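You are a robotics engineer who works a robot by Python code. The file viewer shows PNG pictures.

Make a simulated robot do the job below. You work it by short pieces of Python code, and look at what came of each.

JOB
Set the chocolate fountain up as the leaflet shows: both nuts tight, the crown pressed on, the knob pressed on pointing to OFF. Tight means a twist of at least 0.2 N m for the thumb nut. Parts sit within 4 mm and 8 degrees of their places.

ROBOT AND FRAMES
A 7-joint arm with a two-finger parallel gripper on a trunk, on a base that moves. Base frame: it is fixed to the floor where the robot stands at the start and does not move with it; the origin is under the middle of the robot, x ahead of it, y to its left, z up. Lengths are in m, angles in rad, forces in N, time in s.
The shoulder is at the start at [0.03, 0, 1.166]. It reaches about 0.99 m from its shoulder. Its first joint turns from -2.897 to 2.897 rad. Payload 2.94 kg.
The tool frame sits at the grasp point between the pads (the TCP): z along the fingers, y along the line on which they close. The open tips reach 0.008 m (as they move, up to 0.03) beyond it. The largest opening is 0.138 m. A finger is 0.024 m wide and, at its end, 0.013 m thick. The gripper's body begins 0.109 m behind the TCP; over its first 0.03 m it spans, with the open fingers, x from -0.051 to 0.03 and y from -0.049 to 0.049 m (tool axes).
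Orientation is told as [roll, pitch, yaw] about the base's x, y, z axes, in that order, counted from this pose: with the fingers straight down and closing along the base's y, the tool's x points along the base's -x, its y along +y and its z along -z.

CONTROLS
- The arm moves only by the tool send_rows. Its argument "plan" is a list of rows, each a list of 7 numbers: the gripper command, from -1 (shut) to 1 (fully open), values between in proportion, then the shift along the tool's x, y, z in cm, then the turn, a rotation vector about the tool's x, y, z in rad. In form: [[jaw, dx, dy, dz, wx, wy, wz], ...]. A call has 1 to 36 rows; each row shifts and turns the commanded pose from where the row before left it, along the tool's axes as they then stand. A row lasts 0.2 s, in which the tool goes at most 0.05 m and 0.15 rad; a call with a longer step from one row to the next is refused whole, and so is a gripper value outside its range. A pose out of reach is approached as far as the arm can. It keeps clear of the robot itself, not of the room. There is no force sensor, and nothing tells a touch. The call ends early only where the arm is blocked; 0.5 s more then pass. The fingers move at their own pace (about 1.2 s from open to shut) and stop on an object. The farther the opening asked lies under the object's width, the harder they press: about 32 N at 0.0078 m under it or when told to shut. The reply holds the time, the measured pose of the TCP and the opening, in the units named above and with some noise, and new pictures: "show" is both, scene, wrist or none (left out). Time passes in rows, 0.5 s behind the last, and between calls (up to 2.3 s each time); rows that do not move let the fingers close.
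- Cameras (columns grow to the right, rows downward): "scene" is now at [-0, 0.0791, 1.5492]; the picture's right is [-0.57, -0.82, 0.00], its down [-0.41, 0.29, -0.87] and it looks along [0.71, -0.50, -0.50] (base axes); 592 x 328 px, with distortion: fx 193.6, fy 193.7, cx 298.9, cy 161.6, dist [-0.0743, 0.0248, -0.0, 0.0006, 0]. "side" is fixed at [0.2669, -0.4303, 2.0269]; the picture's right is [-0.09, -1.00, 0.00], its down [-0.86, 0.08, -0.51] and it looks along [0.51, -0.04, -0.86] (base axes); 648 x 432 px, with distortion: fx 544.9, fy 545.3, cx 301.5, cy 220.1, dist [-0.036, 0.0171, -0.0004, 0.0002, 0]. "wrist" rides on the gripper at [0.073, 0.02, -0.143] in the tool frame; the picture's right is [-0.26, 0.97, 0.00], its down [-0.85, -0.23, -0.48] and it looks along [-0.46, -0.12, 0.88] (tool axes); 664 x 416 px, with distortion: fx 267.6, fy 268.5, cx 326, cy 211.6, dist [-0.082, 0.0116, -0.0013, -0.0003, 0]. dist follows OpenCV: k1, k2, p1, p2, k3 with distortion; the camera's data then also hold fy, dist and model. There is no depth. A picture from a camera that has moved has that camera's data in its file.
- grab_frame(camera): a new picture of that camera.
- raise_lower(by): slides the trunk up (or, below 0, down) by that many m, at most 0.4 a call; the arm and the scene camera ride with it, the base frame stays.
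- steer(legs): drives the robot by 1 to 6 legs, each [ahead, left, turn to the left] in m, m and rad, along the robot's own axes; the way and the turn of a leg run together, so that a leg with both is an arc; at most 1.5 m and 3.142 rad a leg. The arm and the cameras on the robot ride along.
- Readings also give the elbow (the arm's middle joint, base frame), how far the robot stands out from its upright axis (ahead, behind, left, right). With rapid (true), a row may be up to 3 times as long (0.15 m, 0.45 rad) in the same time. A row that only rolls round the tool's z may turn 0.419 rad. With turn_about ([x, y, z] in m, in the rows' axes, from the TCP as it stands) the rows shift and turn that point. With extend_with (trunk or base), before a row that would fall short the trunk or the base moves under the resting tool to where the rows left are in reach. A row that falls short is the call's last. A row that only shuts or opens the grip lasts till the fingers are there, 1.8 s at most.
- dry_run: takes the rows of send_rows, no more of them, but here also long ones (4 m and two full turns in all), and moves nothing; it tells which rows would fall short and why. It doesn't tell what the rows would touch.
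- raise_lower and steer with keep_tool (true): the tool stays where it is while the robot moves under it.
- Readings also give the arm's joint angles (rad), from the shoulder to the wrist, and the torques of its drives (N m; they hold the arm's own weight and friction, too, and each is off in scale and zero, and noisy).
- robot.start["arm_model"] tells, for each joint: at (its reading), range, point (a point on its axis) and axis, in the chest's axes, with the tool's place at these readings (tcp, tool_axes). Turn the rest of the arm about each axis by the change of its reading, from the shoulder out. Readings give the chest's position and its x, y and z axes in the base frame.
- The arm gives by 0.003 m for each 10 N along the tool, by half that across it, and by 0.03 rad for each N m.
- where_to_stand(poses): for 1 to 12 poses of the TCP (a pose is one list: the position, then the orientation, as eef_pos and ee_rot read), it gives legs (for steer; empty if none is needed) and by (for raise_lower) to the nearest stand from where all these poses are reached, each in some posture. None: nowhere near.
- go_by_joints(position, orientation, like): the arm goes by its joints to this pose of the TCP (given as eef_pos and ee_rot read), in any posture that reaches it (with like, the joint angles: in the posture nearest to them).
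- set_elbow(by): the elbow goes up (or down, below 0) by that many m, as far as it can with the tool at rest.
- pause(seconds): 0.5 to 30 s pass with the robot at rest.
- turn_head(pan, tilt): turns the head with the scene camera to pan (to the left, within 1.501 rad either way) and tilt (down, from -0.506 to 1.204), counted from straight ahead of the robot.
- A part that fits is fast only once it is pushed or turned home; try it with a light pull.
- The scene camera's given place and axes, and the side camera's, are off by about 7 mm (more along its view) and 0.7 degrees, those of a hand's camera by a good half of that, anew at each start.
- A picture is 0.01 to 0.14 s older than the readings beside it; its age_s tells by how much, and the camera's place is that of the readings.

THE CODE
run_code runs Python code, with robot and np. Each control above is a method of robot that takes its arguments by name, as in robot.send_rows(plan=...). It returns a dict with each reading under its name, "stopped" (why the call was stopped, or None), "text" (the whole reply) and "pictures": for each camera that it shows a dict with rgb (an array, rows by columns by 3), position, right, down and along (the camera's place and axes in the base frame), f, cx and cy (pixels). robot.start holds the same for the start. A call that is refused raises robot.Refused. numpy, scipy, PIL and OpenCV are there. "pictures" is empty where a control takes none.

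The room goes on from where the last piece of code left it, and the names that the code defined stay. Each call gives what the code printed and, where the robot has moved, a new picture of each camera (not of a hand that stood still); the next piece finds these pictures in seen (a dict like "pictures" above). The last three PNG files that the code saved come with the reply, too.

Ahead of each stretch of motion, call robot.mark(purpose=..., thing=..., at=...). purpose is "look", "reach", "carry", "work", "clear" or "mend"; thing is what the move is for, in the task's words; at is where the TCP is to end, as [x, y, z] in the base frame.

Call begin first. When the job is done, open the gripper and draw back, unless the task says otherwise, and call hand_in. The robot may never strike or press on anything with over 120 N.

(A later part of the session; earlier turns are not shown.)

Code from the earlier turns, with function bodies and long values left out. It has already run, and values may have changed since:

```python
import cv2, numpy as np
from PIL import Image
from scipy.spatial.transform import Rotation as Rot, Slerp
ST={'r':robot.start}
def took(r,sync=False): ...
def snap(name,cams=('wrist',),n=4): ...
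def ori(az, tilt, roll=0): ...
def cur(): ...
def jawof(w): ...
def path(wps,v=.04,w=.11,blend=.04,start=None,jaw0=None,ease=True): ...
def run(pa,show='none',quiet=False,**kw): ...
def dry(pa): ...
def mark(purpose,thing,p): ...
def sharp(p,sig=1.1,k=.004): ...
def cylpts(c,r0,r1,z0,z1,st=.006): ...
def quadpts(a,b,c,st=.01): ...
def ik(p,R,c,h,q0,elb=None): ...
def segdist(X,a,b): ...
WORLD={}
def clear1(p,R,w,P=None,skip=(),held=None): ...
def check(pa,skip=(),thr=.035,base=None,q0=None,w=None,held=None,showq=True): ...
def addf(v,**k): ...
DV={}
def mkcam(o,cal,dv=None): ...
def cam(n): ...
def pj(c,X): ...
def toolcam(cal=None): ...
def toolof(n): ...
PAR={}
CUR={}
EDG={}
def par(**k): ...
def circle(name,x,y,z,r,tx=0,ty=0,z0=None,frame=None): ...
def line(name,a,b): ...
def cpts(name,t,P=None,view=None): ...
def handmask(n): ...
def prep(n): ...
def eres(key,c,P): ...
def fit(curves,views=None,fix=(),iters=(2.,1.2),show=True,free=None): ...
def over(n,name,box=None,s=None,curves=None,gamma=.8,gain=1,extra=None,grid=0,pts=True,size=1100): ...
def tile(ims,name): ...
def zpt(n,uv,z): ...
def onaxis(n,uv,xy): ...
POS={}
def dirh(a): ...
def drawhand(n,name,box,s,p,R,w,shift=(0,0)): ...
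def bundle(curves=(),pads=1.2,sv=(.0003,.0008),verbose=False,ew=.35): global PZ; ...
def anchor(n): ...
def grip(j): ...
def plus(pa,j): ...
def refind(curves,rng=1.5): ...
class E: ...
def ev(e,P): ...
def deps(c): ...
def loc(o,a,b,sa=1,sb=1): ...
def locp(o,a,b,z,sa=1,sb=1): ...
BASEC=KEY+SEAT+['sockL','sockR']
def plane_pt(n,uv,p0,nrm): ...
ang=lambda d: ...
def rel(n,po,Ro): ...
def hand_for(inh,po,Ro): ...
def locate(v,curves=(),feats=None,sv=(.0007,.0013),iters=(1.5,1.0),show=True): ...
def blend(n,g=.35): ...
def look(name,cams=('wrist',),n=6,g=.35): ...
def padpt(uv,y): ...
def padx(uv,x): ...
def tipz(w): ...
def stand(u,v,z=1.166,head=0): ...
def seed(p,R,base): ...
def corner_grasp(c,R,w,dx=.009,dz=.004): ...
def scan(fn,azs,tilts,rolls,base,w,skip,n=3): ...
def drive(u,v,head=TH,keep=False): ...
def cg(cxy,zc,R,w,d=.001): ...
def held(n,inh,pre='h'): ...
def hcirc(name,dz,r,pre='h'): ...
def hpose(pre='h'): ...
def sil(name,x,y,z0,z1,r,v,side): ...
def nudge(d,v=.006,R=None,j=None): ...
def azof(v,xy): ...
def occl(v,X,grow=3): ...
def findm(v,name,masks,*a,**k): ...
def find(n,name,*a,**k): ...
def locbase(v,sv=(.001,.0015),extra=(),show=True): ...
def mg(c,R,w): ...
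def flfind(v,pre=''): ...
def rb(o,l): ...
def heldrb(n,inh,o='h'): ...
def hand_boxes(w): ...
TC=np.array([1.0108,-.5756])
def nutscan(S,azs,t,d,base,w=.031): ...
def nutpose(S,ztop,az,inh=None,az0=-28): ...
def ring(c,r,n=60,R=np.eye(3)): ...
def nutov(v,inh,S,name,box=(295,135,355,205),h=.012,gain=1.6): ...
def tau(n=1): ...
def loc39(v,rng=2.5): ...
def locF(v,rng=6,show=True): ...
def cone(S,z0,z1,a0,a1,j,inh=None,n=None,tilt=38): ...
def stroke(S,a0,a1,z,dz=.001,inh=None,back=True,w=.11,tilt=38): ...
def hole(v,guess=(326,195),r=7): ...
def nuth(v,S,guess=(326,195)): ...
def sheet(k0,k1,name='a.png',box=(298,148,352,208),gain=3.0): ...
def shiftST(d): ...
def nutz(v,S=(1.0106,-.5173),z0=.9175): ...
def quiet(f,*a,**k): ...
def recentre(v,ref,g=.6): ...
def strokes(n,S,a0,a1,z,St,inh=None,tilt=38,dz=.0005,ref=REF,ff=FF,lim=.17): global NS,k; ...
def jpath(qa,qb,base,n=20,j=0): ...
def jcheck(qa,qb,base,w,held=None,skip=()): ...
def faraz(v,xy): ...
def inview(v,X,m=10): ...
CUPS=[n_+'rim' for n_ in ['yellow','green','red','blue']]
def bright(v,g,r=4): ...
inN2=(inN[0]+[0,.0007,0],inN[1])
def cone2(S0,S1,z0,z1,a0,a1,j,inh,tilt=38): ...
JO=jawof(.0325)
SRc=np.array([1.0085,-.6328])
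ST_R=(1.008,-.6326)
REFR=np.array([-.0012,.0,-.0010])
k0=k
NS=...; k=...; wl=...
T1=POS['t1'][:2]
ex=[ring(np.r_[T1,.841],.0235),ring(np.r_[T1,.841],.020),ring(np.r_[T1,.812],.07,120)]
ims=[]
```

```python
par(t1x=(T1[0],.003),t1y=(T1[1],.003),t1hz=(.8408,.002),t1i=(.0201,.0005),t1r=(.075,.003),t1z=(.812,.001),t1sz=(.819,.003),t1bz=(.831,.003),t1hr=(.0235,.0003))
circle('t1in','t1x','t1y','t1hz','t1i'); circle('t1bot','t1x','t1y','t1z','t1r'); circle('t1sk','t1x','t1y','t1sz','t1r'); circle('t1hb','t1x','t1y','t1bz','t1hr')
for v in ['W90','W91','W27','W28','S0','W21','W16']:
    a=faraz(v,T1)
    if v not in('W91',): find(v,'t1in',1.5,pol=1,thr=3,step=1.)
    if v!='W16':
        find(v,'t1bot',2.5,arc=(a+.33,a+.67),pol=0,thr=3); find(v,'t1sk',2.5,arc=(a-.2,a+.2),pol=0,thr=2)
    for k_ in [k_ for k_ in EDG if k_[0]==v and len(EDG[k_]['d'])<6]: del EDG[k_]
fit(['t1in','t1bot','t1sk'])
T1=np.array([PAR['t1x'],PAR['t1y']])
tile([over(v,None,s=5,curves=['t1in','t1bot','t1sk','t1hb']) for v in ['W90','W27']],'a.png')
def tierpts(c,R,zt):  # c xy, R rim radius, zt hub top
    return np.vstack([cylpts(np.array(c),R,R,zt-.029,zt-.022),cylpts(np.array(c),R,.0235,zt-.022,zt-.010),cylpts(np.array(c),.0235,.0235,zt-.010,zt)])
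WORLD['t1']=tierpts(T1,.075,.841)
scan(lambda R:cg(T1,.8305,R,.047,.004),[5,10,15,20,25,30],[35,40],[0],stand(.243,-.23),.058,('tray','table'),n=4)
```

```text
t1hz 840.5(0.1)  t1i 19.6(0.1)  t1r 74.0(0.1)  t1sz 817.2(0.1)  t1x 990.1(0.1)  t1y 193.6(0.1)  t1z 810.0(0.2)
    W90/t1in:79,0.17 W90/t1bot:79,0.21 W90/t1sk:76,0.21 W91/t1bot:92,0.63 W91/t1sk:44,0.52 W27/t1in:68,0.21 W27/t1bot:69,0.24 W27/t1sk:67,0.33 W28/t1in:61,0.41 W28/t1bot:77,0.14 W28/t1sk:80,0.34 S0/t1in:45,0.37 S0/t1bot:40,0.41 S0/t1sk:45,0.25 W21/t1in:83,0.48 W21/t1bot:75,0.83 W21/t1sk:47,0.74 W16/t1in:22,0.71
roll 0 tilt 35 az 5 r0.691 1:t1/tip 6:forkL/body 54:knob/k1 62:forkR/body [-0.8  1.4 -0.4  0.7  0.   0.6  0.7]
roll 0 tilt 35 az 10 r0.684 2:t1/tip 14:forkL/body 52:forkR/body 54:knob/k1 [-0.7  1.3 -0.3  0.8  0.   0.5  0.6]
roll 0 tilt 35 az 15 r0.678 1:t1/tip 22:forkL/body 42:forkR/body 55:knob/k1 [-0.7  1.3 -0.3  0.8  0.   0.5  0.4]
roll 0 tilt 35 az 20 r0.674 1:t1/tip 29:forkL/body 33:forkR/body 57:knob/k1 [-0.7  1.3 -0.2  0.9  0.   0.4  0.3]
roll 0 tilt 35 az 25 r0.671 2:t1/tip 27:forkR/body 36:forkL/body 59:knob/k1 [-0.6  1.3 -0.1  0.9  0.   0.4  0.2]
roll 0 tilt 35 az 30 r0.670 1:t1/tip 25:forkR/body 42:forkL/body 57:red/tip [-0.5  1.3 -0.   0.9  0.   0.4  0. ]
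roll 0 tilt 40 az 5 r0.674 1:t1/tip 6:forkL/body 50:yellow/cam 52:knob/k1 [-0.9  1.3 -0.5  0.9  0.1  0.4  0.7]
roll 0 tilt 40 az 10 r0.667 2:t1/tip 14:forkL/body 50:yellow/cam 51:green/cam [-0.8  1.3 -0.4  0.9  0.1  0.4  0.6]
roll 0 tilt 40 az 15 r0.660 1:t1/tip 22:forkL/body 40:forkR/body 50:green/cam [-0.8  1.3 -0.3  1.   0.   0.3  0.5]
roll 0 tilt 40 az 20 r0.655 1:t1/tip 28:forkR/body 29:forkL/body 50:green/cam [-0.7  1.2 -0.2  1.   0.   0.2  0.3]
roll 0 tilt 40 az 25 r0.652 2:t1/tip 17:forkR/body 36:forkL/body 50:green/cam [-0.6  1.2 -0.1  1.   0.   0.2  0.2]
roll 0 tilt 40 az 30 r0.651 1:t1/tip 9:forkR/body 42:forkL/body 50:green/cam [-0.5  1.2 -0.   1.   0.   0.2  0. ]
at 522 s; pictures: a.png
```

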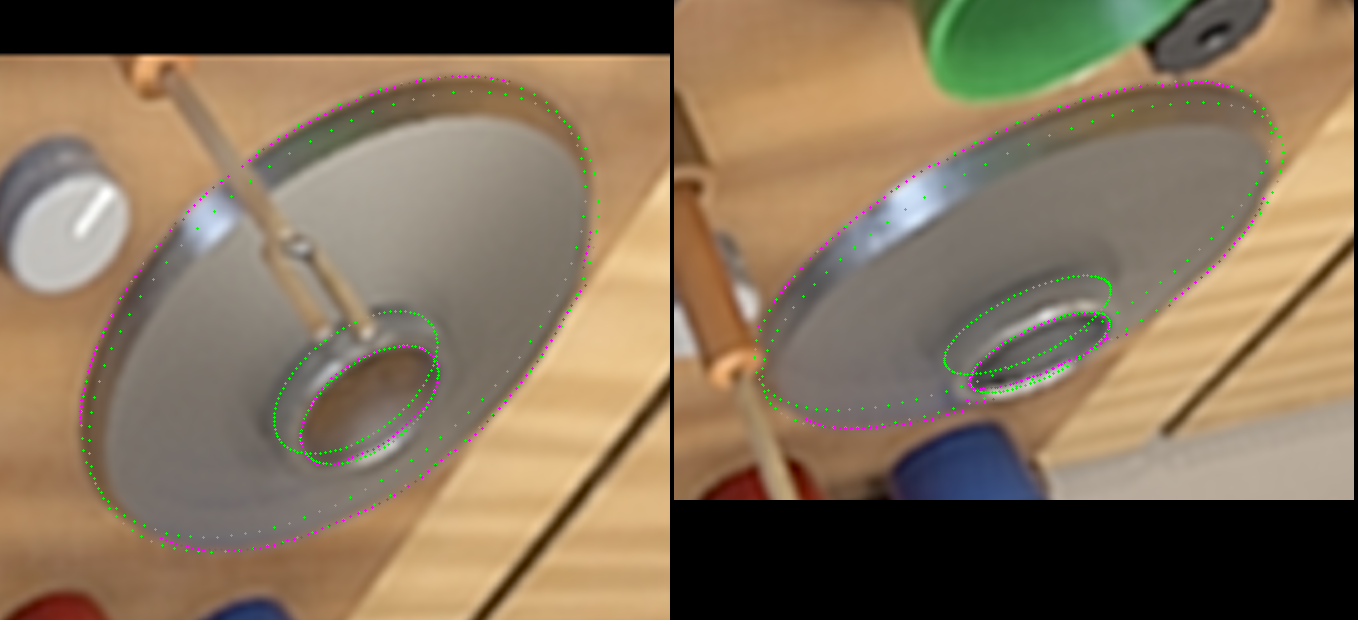

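```python
p,R=cur(); f=dirh(9.5); JT=jawof(.060)
pr=[(p,R,JO)]+path([(p+[0,-.002,.022]-.008*f,R,JO,.012),(p+[-.06,-.012,.11],ori(12,37,0),JO),((.89,-.56,1.11),ori(15,36,0),JT),((.89,-.40,1.11),ori(18,36,0),JT)],jaw0=JO)
q1=check(pr,skip=('nutR','studs','flange'),thr=.05)
RT1=ori(20,36,0); GT1=cg(T1,.8328,RT1,.047,.001); preT=GT1+[0,0,.05]-.01*dirh(20)
B=stand(.243,-.23)
pa=path([(GT1+[-.04,-.025,.21],RT1,JT),(preT+[0,0,.02],RT1,JT),(preT,RT1,JT,.02)],start=(pr[-1][0]+[0,.35,0],pr[-1][1]),jaw0=JT); q=check(pa,base=B,q0=q1,thr=.06)
for z in [1.15,1.05,.97]:
    R_=ori(-24,36,0); p_=cg(TC,z,R_,.047,.001); q,e,P=seed(p_,R_,B); cl=clear1(p_,R_,.047,P); print(z,'r%.3f'%np.linalg.norm(P[5]-P[1]),q.round(2),[(k_,round(cl[k_][0]*1e3),cl[k_][1]) for k_ in sorted(cl,key=lambda a:cl[a][0])[:4]])
```

```text
rows 15 ik err 0.0001 reach 0.562 q [-0.69  0.43 -0.54  1.74  0.6   0.44 -0.52] {'tube': (5, 'k1', 0), 'bowl': (9, 'tip', 0), 'leaflet': (9, 'cam', 4), 'sealF': (23, 'tip', 0), 'base': (39, 'tip', 0)}
rows 13 ik err 0.0002 reach 0.659 q [-0.83  1.2  -0.55  0.98  0.62  0.47 -0.06] {'forkL': (33, 'link', 12), 't1': (43, 'tip', 12), 'forkR': (48, 'body', 12)}
1.15 r0.687 [ 0.45  0.86  0.02  0.73  0.    0.92 -0.02] [('shelf', 44, 'wrist'), ('auger', 44, 'tip'), ('tube', 52, 'tip'), ('back', 158, 'tip')]
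1.05 r0.660 [ 0.45  0.89  0.02  0.97  0.    0.66 -0.03] [('tube', 5, 'tip'), ('auger', 19, 'tip'), ('shelf', 100, 'wrist'), ('leaflet', 110, 'cam')]
0.97 r0.648 [ 0.45  0.97  0.02  1.05  0.    0.49 -0.03] [('tube', 5, 'tip'), ('auger', 28, 'body'), ('nutR', 57, 'tip'), ('nutL', 57, 'tip')]
at 522 s; pictures: none, as the robot has not moved
```

```python
pr=[(p,R,JO)]+path([(p+[0,-.002,.022]-.006*f,R,JO,.012),(p+[-.03,-.016,.14],ori(12,37,0),JO),((.905,-.60,1.12),ori(15,36,0),JT),((.89,-.40,1.11),ori(18,36,0),JT)],jaw0=JO)
q1=check(pr,skip=('nutR','studs','flange'),thr=.05)
mark('clear','thumb nut',pr[-1][0]); run(pr)
mark('reach','large tier',preT); drive(.243,-.23); look('129',g=.5)
pa=path([(GT1+[-.04,-.025,.21],RT1,JT),(preT+[0,0,.02],RT1,JT),(preT,RT1,JT,.02)],jaw0=JT); q=check(pa,thr=.06)
run(pa); look('130',g=0)
over('W130','a.png',box=(130,20,530,300),curves=['t1in','t1bot','t1sk','t1hb','redrim','bluerim']);
```

```text
rows 16 ik err 0.0001 reach 0.562 q [-0.7   0.43 -0.55  1.74  0.61  0.45 -0.52] {'tube': (5, 'k1', 0), 'bowl': (9, 'tip', 0), 'sealF': (23, 'tip', 0), 'leaflet': (23, 'cam', 4), 'base': (39, 'tip', 0), 'auger': (49, 'tip', 7)}
t 525.6 stopped None tcp(T) [ 0.8903 -0.402   1.1101] err mm [ 0.3 -2.   0.1] rad [ 0.004  0.004 -0.001] w 0.0603 
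  q [-0.693, 0.44, -0.543, 1.73, 0.602, 0.459, -0.518] tau [1.03, -15.57, -1.42, -8.2, 0.29, -0.97, -0.11] chest [ 0.2423 -0.5785  1.1656] elbow [ 0.4229 -0.4769  1.4767]
t 529.1 stopped None tcp(T) [ 0.8932 -0.0549  1.111 ] err mm [ 1.5 -1.1  1.3] rad [0.003 0.006 0.001] w 0.0603 
  q [-0.691, 0.438, -0.541, 1.731, 0.604, 0.459, -0.52] tau [0.63, -15.1, -2.17, -8.52, 0.2, -0.91, -0.03] chest [ 0.2437 -0.2313  1.1653] elbow [ 0.4228 -0.1305  1.4789]
  head -0.004586925436984607 [0.687, 0.283, 0.283, 0.283]
W129 tool [ 0.8918 -0.0534  1.11  ] tool-cmd [0.1 0.4 0.3] [ 2.7  5.6 -2.1]
rows 13 ik err 0.0002 reach 0.659 q [-0.84  1.2  -0.55  0.98  0.62  0.47 -0.06] {'forkL': (33, 'link', 12), 't1': (43, 'tip', 12), 'forkR': (48, 'body', 12)}
t 532.1 stopped None tcp(T) [0.9731 0.1856 0.9144] err mm [ 0.7 -1.6  0.5] rad [ 0.006  0.005 -0.001] w 0.0603 
  q [-0.826, 1.197, -0.534, 0.974, 0.599, 0.471, -0.045] tau [0.64, -24.13, -3.4, -7.27, 0.08, -1.09, -0.13] chest [ 0.243  -0.2321  1.1648] elbow [0.5222 0.0073 1.2689]
W130 tool [0.9723 0.1876 0.9153] tool-cmd [-0.1  0.4  1.4] [ 4.2  5.9 -1.6]
at 532 s; pictures: scene, wrist, side, a.png
```

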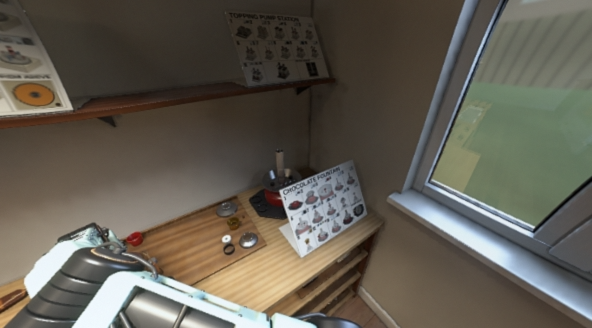

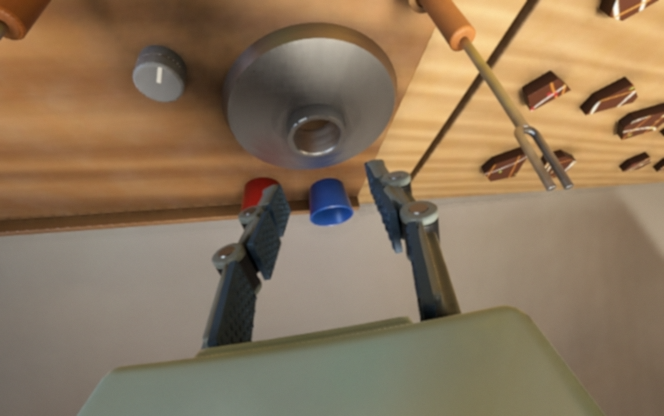

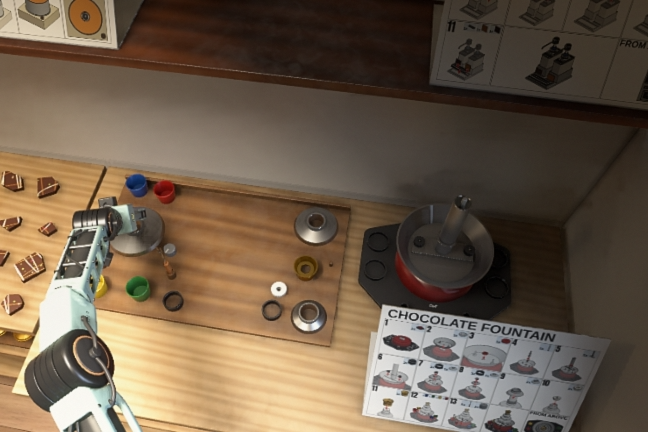

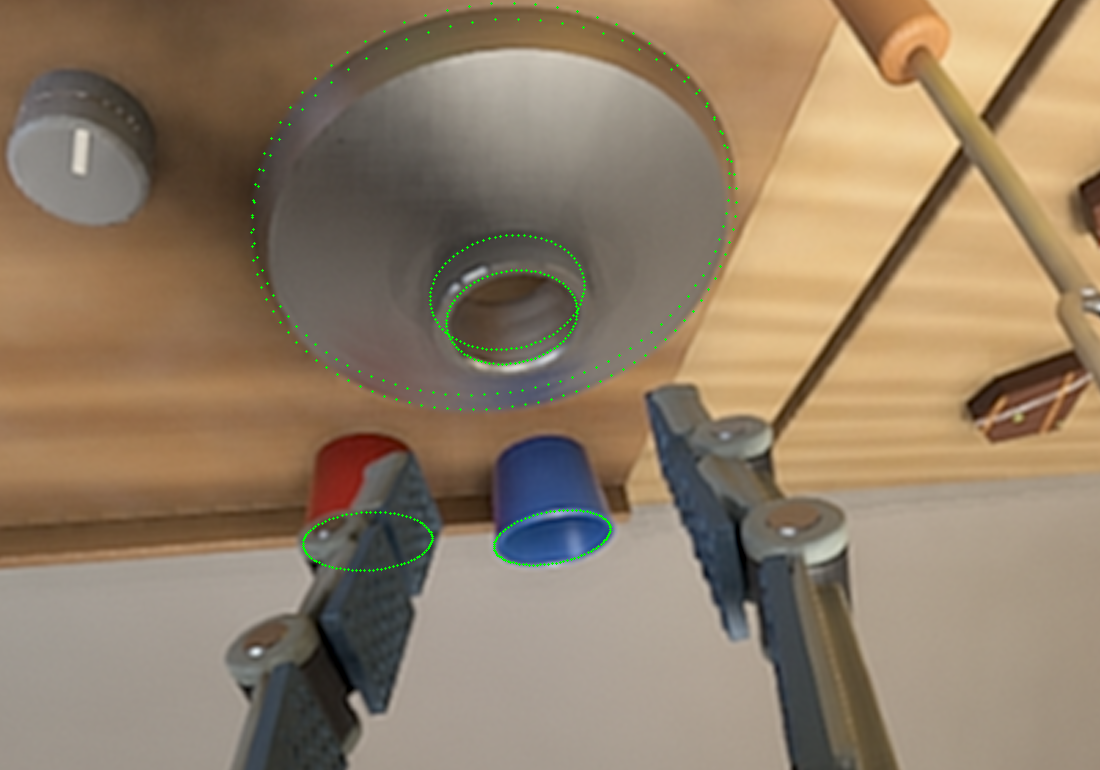

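```python
par(t1cr=(.069,.003),t1cz=(.819,.003)); circle('t1cre','t1x','t1y','t1cz','t1cr')
for k_ in [k_ for k_ in EDG if k_[1]=='t1sk']: del EDG[k_]
for v in ['W130','W129','W90','W91','W27','W28']:
    if not inview(v,np.r_[T1,.83],20): continue
    a=faraz(v,T1)
    if v not in('W91',): find(v,'t1in',1.5,pol=1,thr=3,step=1.)
    find(v,'t1bot',2.5,arc=(a+.28,a+.72),pol=0,thr=3); find(v,'t1cre',3,arc=(a+.33,a+.67),pol=0,thr=2)
TCV=['t1in','t1bot','t1cre']
for it in range(2):
    fit(TCV,views=['W130','W129','W90','W91','W27','W28','S0'])
    for v in ['W130','W129','W90','W91']:
        quiet(locate,v,TCV+CUPS,sv=(.001,.0015))
T1=np.array([PAR['t1x'],PAR['t1y']]); print(T1,DV['W130']*1e3)
over('W130','a.png',box=(210,15,410,180),curves=TCV+['t1hb']);
blend('W130',.6); GT1=cg(T1,.8328,RT1,.047,.001)
pa=path([(GT1+[0,0,.015]-.002*dirh(20),RT1,JT,.02),(GT1,RT1,JT,.008)],jaw0=JT); check(pa,thr=.04)
```

```text
t1cr 70.3(0.1)  t1cz 818.8(0.1)  t1hz 839.2(0.1)  t1i 19.5(0.1)  t1r 75.4(0.1)  t1x 992.1(0.1)  t1y 194.7(0.0)  t1z 809.6(0.1)
    W90/t1in:78,0.54 W90/t1bot:96,0.37 W91/t1bot:109,0.57 W27/t1in:67,0.29 W27/t1bot:75,0.33 W28/t1in:76,0.25 W28/t1bot:89,0.24 S0/t1in:44,0.27 S0/t1bot:40,0.25 W130/t1in:117,0.23 W130/t1bot:116,0.29 W130/t1cre:115,0.33 W129/t1in:44,0.73 W129/t1bot:87,0.53 W129/t1cre:65,0.73 W90/t1cre:74,0.26 W91/t1cre:86,0.49 W27/t1cre:70,0.29 W28/t1cre:82,0.14
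t1cr 70.6(0.1)  t1cz 819.1(0.1)  t1hz 838.8(0.1)  t1i 19.5(0.0)  t1r 75.5(0.1)  t1x 992.3(0.1)  t1y 194.6(0.0)  t1z 809.7(0.1)
    W90/t1in:78,0.27 W90/t1bot:94,0.12 W91/t1bot:109,0.18 W27/t1in:67,0.47 W27/t1bot:74,0.26 W28/t1in:73,0.28 W28/t1bot:89,0.25 S0/t1in:44,0.23 S0/t1bot:41,0.22 W130/t1in:118,0.23 W130/t1bot:115,0.08 W130/t1cre:116,0.13 W129/t1in:70,0.35 W129/t1bot:87,0.25 W129/t1cre:66,0.07 W90/t1cre:75,0.06 W91/t1cre:87,0.16 W27/t1cre:70,0.22 W28/t1cre:82,0.14
[0.9923 0.1946] [ 0.1175 -0.0229 -0.692   0.1833 -0.2606 -0.0184]
rows 6 ik err 0.0002 reach 0.676 q [-0.8   1.33 -0.54  0.84  0.6   0.46 -0.01] {'t1': (4, 'tip', 5), 'tray': (22, 'tip', 5), 'forkL': (29, 'body', 4), 'table': (33, 'tip', 5), 'forkR': (35, 'body', 5)}
at 532 s; pictures: a.png
```

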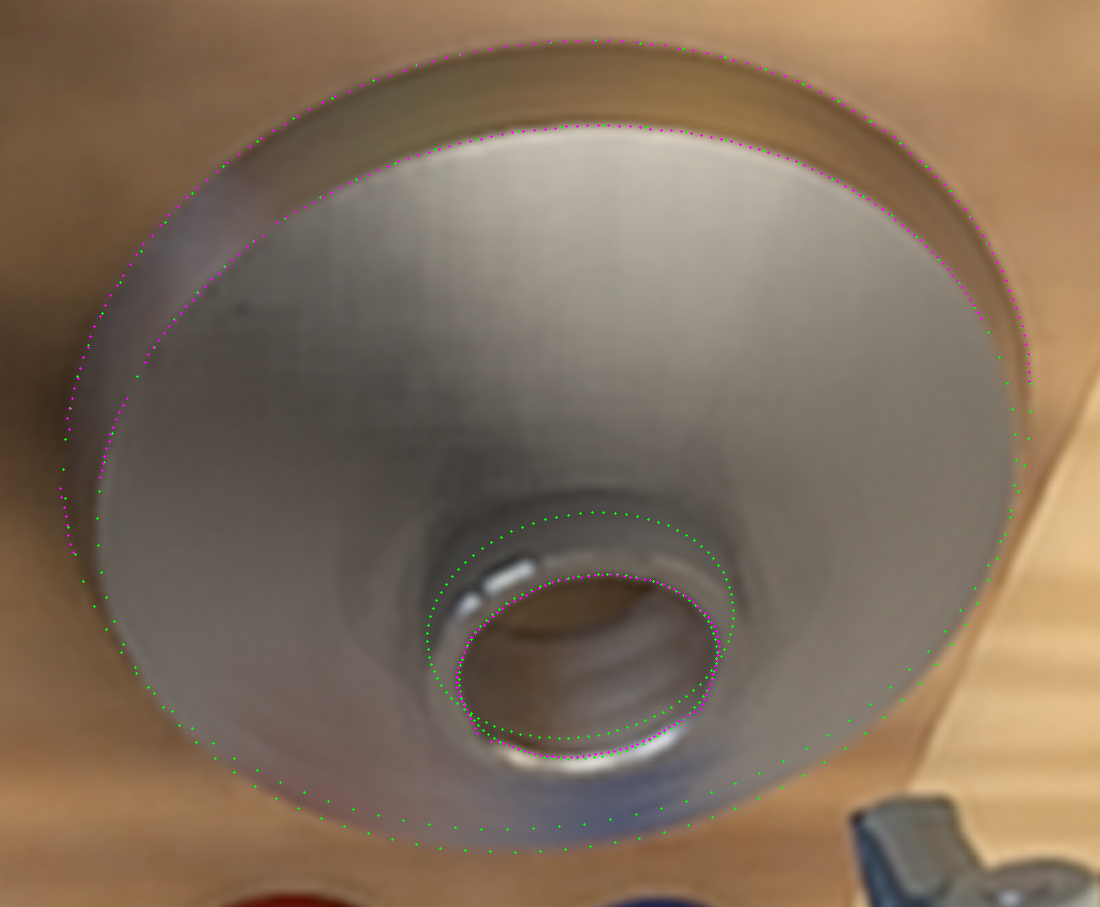

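```python
T1g=np.array([.9914,.1943]); GT1=cg(T1g,.8314,RT1,.047,.001)
pa=path([(GT1+[0,0,.015]-.002*dirh(20),RT1,JT,.02),(GT1,RT1,JT,.007)],jaw0=JT)
mark('reach','large tier',GT1); run(pa); look('131',g=0)
over('W131','a.png',box=(200,80,450,250),curves=TCV+['t1hb']);
```

```text
t 533.7 stopped None tcp(T) [0.9856 0.1897 0.8622] err mm [ 2.4 -1.6 -0.3] rad [-0.001 -0.003 -0.001] w 0.0603 
  q [-0.796, 1.328, -0.529, 0.855, 0.595, 0.447, -0.009] tau [0.22, -24.8, -3.29, -7.3, 0.08, -1.18, -0.12] chest [ 0.2431 -0.2321  1.1648] elbow [0.5351 0.0105 1.2229]
W131 tool [0.9836 0.1902 0.863 ] tool-cmd [ 0.4 -1.1  0.5] [-0.2 -2.5 -2.3]
at 534 s; pictures: scene, wrist, side, a.png
```

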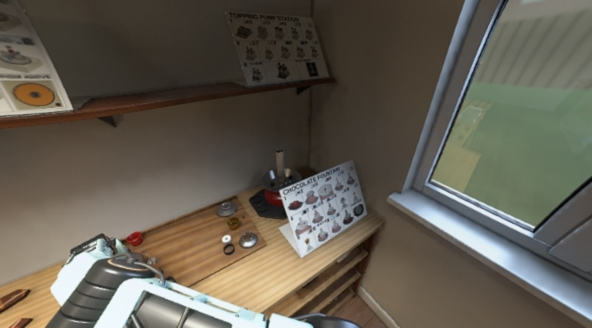

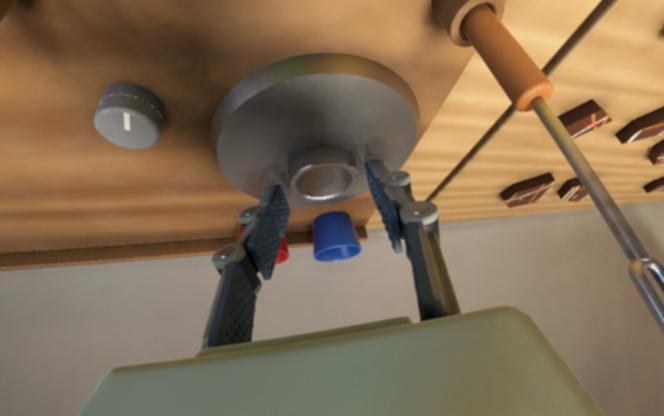

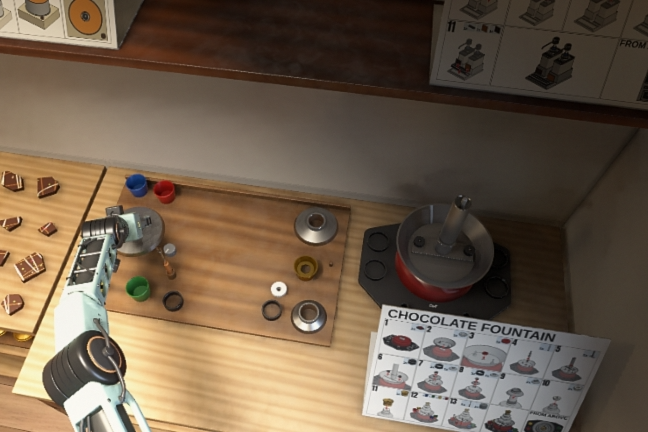

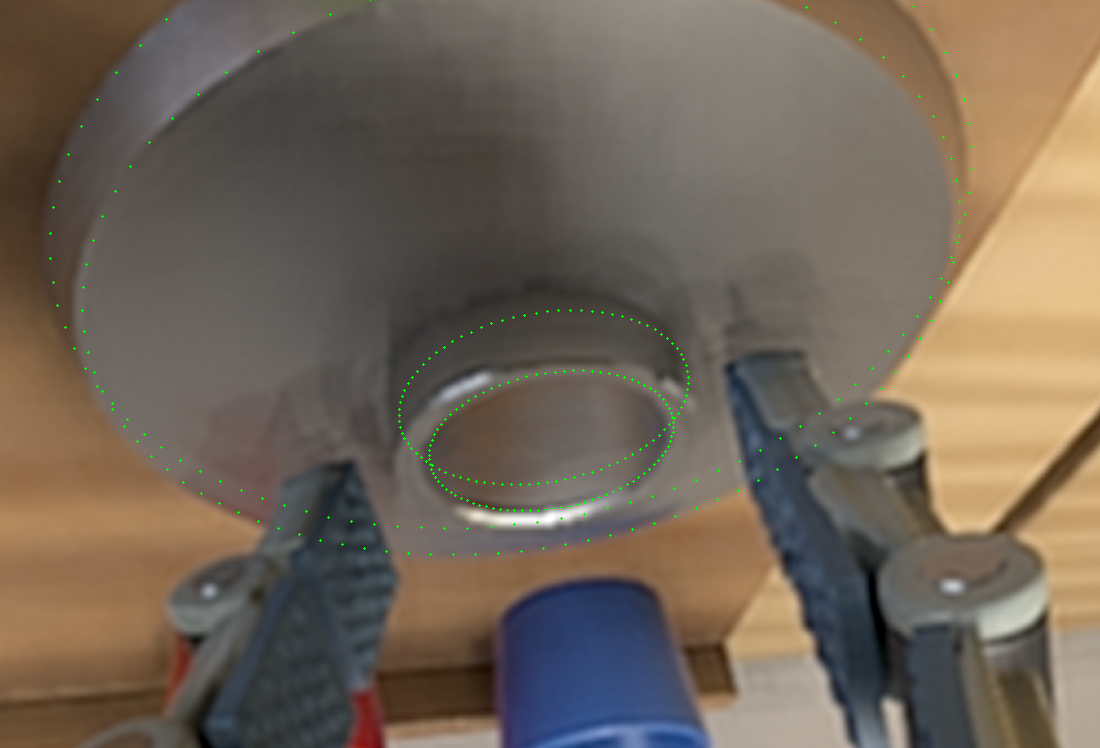

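```python
v='W131'; a=faraz(v,T1)
find(v,'t1in',2,pol=0,thr=3,step=1.); find(v,'t1bot',2.5,arc=(a+.28,a+.72),pol=0,thr=3); find(v,'t1cre',3,arc=(a+.3,a+.7),pol=0,thr=2)
a2=faraz(v,POS['blue']); find(v,'bluerim',2.5,arc=(a2-.22,a2+.22),thr=5,step=1.)
locate(v,TCV+CUPS,sv=(.001,.0015)); p,R=toolof(v); print(p,(p-cur()[0])*1e3)
cs=np.array([p+R@[.012,s*.03015,tipz(.0603)] for s in(1,-1)]); print(cs,cs.mean(0),T1,PAR['t1hz'])
over(v,'a.png',box=(260,130,390,220),curves=['t1in'],extra=[cs,ring(np.r_[T1,.8388],.0235),ring(np.r_[T1,.828],.0235)],grid=5,gain=1.2);
```

```text
W131 dv [-0.3  1.2 -0.8  0.2  0.  -0.6] t1in:117,0.29 t1bot:116,0.12 t1cre:117,0.17 bluerim:48,0.48
[0.9834 0.1913 0.8622] [ 0.2022 -0.0294 -0.2868]
[[0.9801 0.2221 0.8317]
 [1.0006 0.1654 0.8317]] [0.9904 0.1938 0.8317] [0.9923 0.1946] 0.8388035280716603
at 534 s; pictures: a.png
```

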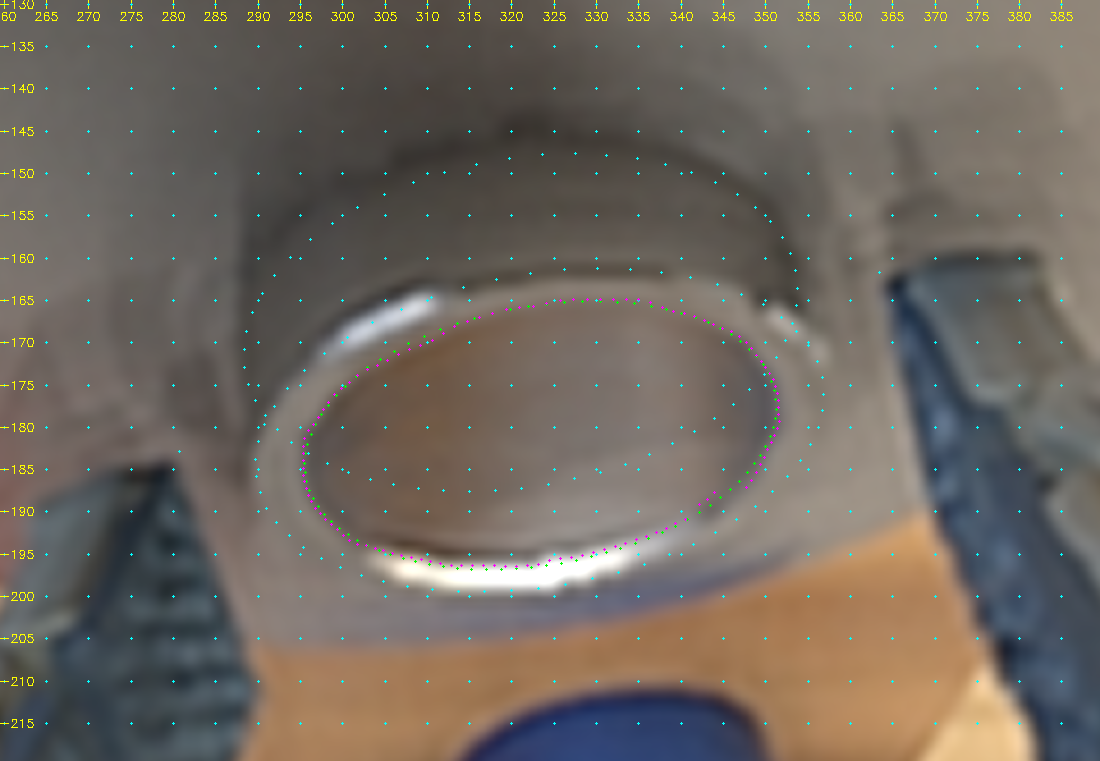

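```python
run(plus(nudge(np.array([0,0,-.0022])+.0008*dirh(20),v=.004),-1)); look('132',g=0)
v='W132'; DV[v]=DV['W131'].copy()
find(v,'t1in',3,pol=0,thr=3,step=1.); find(v,'t1bot',4,arc=(a+.28,a+.72),pol=0,thr=3); find(v,'t1cre',4,arc=(a+.3,a+.7),pol=0,thr=2); find(v,'bluerim',3.5,arc=(a2-.22,a2+.22),thr=5,step=1.)
locate(v,TCV+CUPS,sv=(.001,.0015),iters=(2,1.5,1)); p,R=toolof(v); print(p,(p-cur()[0])*1e3)
over(v,'a.png',box=(200,40,450,230),curves=TCV);
```

```text
t 535.2 stopped None tcp(T) [0.9851 0.1909 0.8603] err mm [ 1.2 -0.6  0. ] rad [-0.002 -0.    -0.002] w 0.0473 
  q [-0.794, 1.335, -0.532, 0.843, 0.593, 0.452, -0.002] tau [0.41, -25.98, -3.59, -8.1, 0.02, -1.35, -0.07] chest [ 0.2432 -0.232   1.1648] elbow [0.5365 0.0075 1.2218]
W132 tool [0.9829 0.191  0.8622] tool-cmd [-1.  -0.5  1.9] [-2.3 -0.3 -1.6]
W132 dv [ 0.6  0.8 -2.5  0.1 -0.  -0.8] t1in:107,0.25 t1bot:117,0.14 t1cre:116,0.20 bluerim:48,0.43
[0.9835 0.1917 0.8596] [-0.4041  0.1216 -0.6642]
at 535 s; pictures: scene, wrist, side, a.png
```

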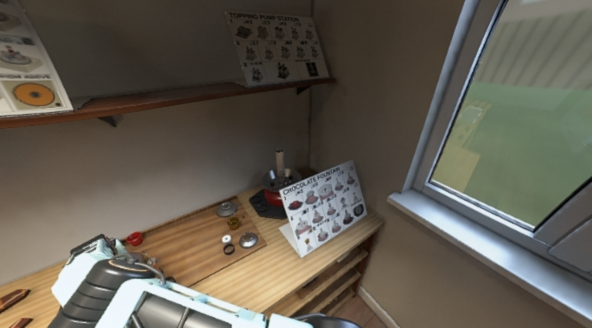

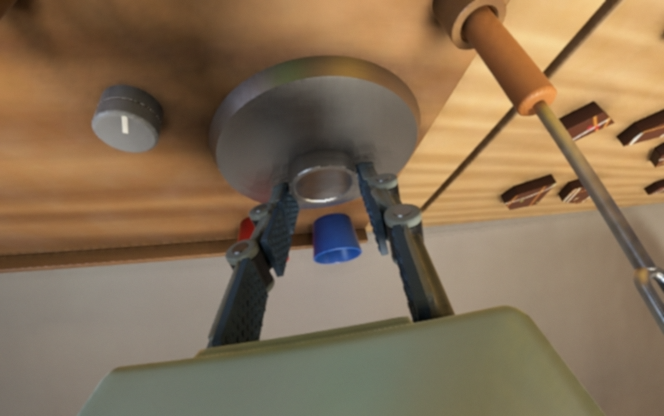

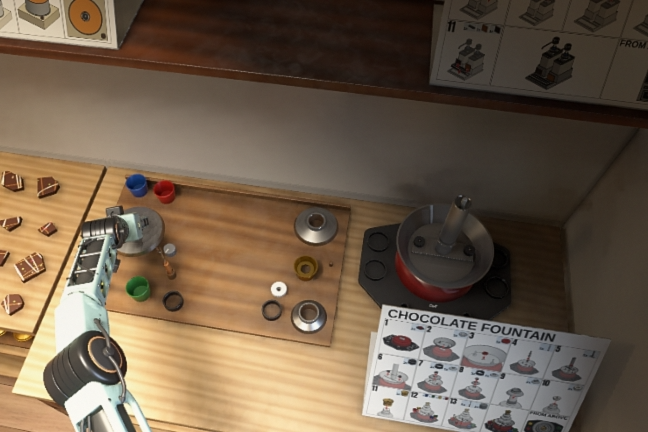

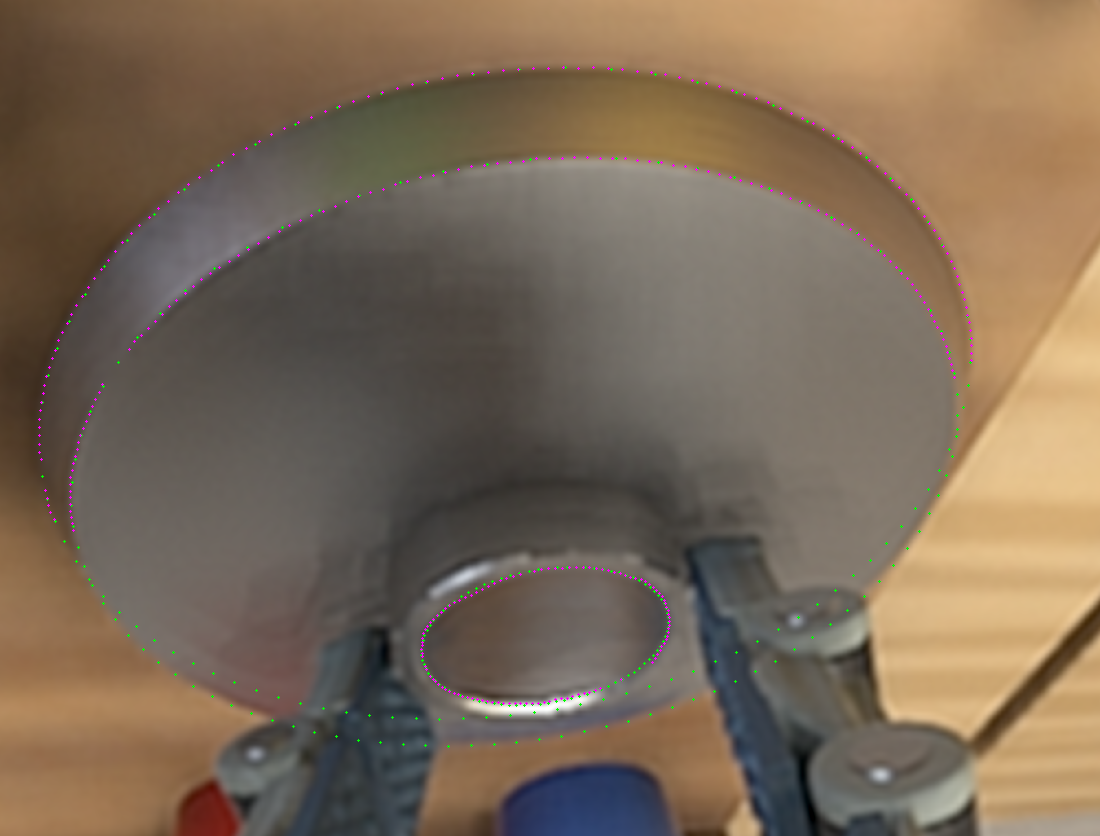

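```python
inT=rel('W132',np.r_[T1,PAR['t1hz']],np.eye(3)); print(inT[0]*1e3)
p,R=toolof('W132'); hT=(tierpts(T1,.0755,.839)-p)@R; WORLD.pop('t1',None)
print(CUR['vtop'],CUR['a2top'],{k_:PAR[k_] for k_ in PAR if k_[0] in 'v' or k_.startswith('a2')})
snap('132',('side',),8)
par(tx=(TC[0],.002),ty=(TC[1],.002),tr=(.019,.0003),tdx=(0,.0015),tdy=(0,.0015),ttz=(1.097,.003))
TS=[]
def tubesil(v,z0,z1,rng=2.5,thr=1.):
    out=[]
    for s in (1,-1):
        nm='ts%s%d'%(v,s); c=cam(v)['position'].copy()
        def pt(P,i,z,s=s,c=c):
            k_=(z-.9)/.197; o=np.array([P['tx']+k_*P['tdx'],P['ty']+k_*P['tdy']]); d=o-c[:2]; L=np.linalg.norm(d); d/=L; kk=P['tr']/L
            return (o+P['tr']*(s*np.array([-d[1],d[0]])*np.sqrt(1-kk*kk)-kk*d))[i]
        dd=('tx','ty','tr','tdx','tdy')
        line(nm,(E(lambda P,pt=pt:pt(P,0,z0),*dd),E(lambda P,pt=pt:pt(P,1,z0),*dd),z0),(E(lambda P,pt=pt:pt(P,0,z1),*dd),E(lambda P,pt=pt:pt(P,1,z1),*dd),z1))
        find(v,nm,rng,thr=thr)
        if len(EDG[(v,nm)]['d'])<6: del EDG[(v,nm)]
        out.append(nm)
    return out
circle('ttop',E(lambda P:P['tx']+P['tdx'],'tx','tdx'),E(lambda P:P['ty']+P['tdy'],'ty','tdy'),'ttz','tr')
quiet(locF,'W94',show=False)
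ims=[]
for v,z0,z1 in [('W94',.96,1.09),('W124',.955,1.01),('W80',.955,1.01),('W95',.96,1.04),('W40',.955,.975),('S132',.96,1.09)]:
    cs=tubesil(v,z0,z1); TS+=cs; ims.append(cv2.resize(over(v,None,curves=cs+(['ttop'] if v in('W94','S132') else []),gain=1.4,size=500),(400,500)))
Image.fromarray(np.vstack([np.hstack(ims[:3]),np.hstack(ims[3:])])).save('a.png')
```

```text
[ 4.7723 -0.1535 22.2613]
{'t': 'c', 'a': ('vx', 'vy', 1.098, 0.019, 0, 0, 1.098), 'frame': None} {'t': 'c', 'a': ('a2x', 'a2y', 1.109, 0.005, 0, 0, 1.109), 'frame': None} {'a2x': 1.011, 'a2y': np.float64(-0.5742188953784826), 'vx': 1.0108, 'vy': -0.5756}
at 535 s; pictures: a.png
```

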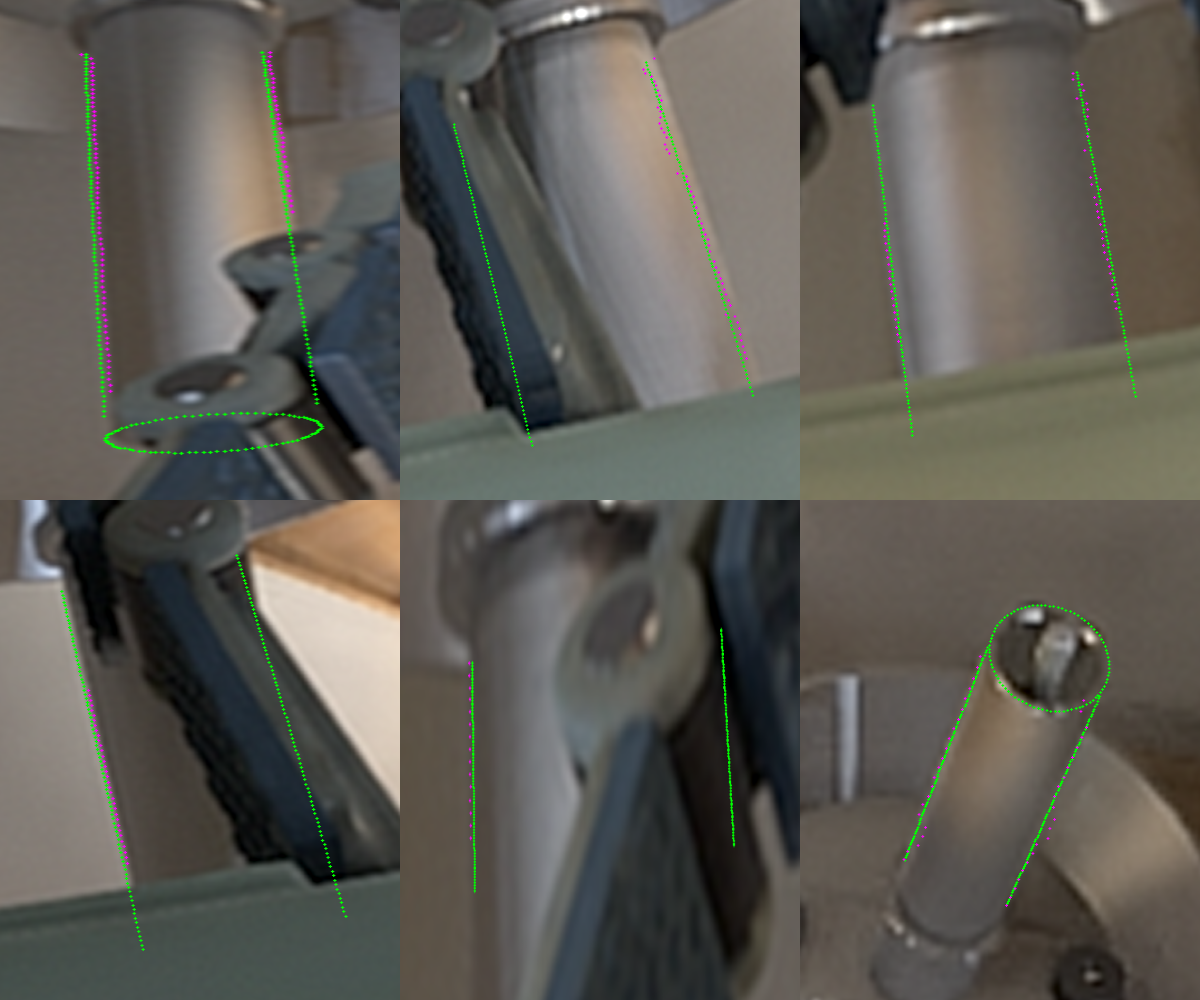

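```python
TS2=[c_ for c_ in TS if 'W124' not in c_]
fit(TS2,free=['tx','ty','tdx','tdy'])
def objpose(inh,xyz,az,tilt=36,level=True):
    """hand pose that puts the held part's reference point at xyz, upright"""
    R=ori(az,tilt,0)
    if level:
        n=R@inh[1][:,2]; ax=np.cross(n,[0,0,1]); R=Rot.from_rotvec(ax).as_matrix()@R
    return np.array(xyz)-R@inh[0],R
TT=np.array([1.0108,-.5754])
pH,RH=objpose(inT,np.r_[TT,1.109+.030+.012],-24)
p,R=cur()
pa=path([(p+[0,0,.03],R,-1,.015),(p+[-.01,-.01,.16],R,-1),((.97,.05,1.10),ori(10,36,0),-1),((.97,-.25,1.17),ori(-10,36,0),-1),(pH+[-.006,.03,.01],RH,-1),(pH,RH,-1,.015)],v=.04)
check(pa,w=.047,held=hT,thr=.06); print(dry(pa),pH)
```

```text
tx 1008.7(0.3)  ty -575.2(0.2)  tdx 3.1(0.7)  tdy 1.1(0.3)
    W94/tsW941:35,0.14 W94/tsW94-1:66,0.11 W80/tsW801:31,0.18 W80/tsW80-1:16,0.27 W95/tsW95-1:26,0.23 W40/tsW40-1:16,0.35 S132/tsS1321:23,0.20 S132/tsS132-1:22,0.56
rows 29 ik err 0.0001 reach 0.683 q [ 0.17  0.93 -0.71  0.77  0.72  0.97 -0.29] {'tray': (4, 'held', 0), 'table': (15, 'held', 0), 'auger': (22, 'held', 24), 'red': (23, 'held', 2), 'blue': (25, 'held', 2), 'knob': (27, 'held', 1), 'forkL': (29, 'body', 0), 'tube': (32, 'held', 23), 'forkR': (35, 'body', 0), 'shelf': (49, 'wrist', 27)}
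every row is in reach [ 1.0025 -0.5715  1.1718]
at 535 s; pictures: scene, wrist, side
```

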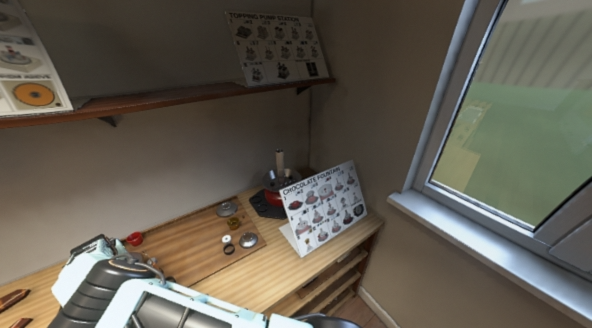

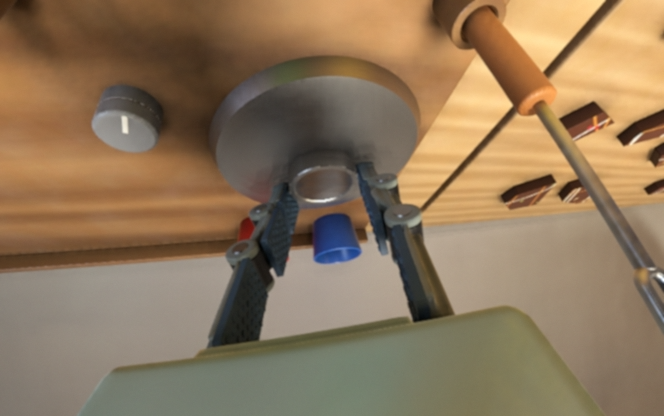

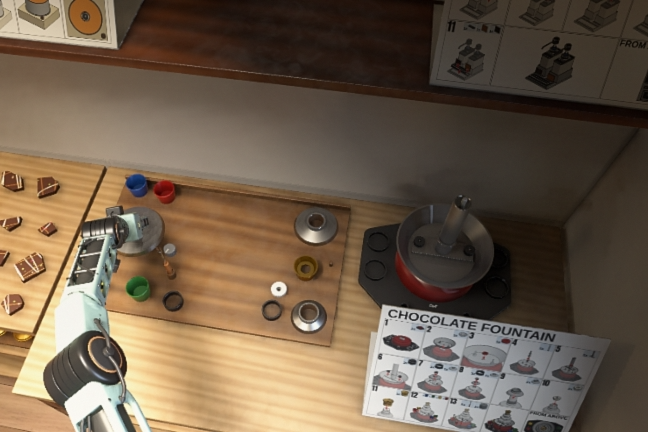

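```python
TT=np.array([1.0109,-.5750]); pH,RH=objpose(inT,np.r_[TT,1.109+.030+.012],-24)
pa=path([(p+[0,0,.03],R,-1,.015),(p+[-.01,-.01,.16],R,-1),((.97,.05,1.10),ori(10,36,0),-1),((.97,-.25,1.17),ori(-10,36,0),-1),(pH+[-.006,.03,.008],RH,-1),(pH,RH,-1,.012)],v=.035)
mark('carry','large tier',pH); run(pa); look('133',('wrist','side'),g=0)
held('W133',inT); hcirc('h_in',0,PAR['t1i']); hcirc('h_bot',PAR['t1z']-PAR['t1hz'],PAR['t1r']); hcirc('h_cre',PAR['t1cz']-PAR['t1hz'],PAR['t1cr'])
HC=['h_in','h_bot','h_cre']
over('W133','a.png',box=(100,0,560,260),curves=HC+['Brim']+BASEC,gain=1.2);
over('S133','b.png',box=(410,110,530,260),curves=HC+['ttop'],gain=1.2);
```

```text
t 542.1 stopped None tcp(T) [ 1.0047 -0.5711  1.1729] err mm [ 2.2 -0.1  1.1] rad [-0.005 -0.007  0.002] w 0.0473 
  q [0.169, 0.925, -0.719, 0.78, 0.721, 0.962, -0.29] tau [0.78, -22.8, -3.29, -8.89, 0.33, -1.36, -0.08] chest [ 0.2433 -0.2321  1.165 ] elbow [ 0.5687 -0.3054  1.3608]
W133 tool [ 1.0046 -0.5718  1.1736] tool-cmd [ 2.  -0.8  1.8] [-4.4 -2.7  0.4]
at 542 s; pictures: scene, wrist, side, a.png, b.png
```

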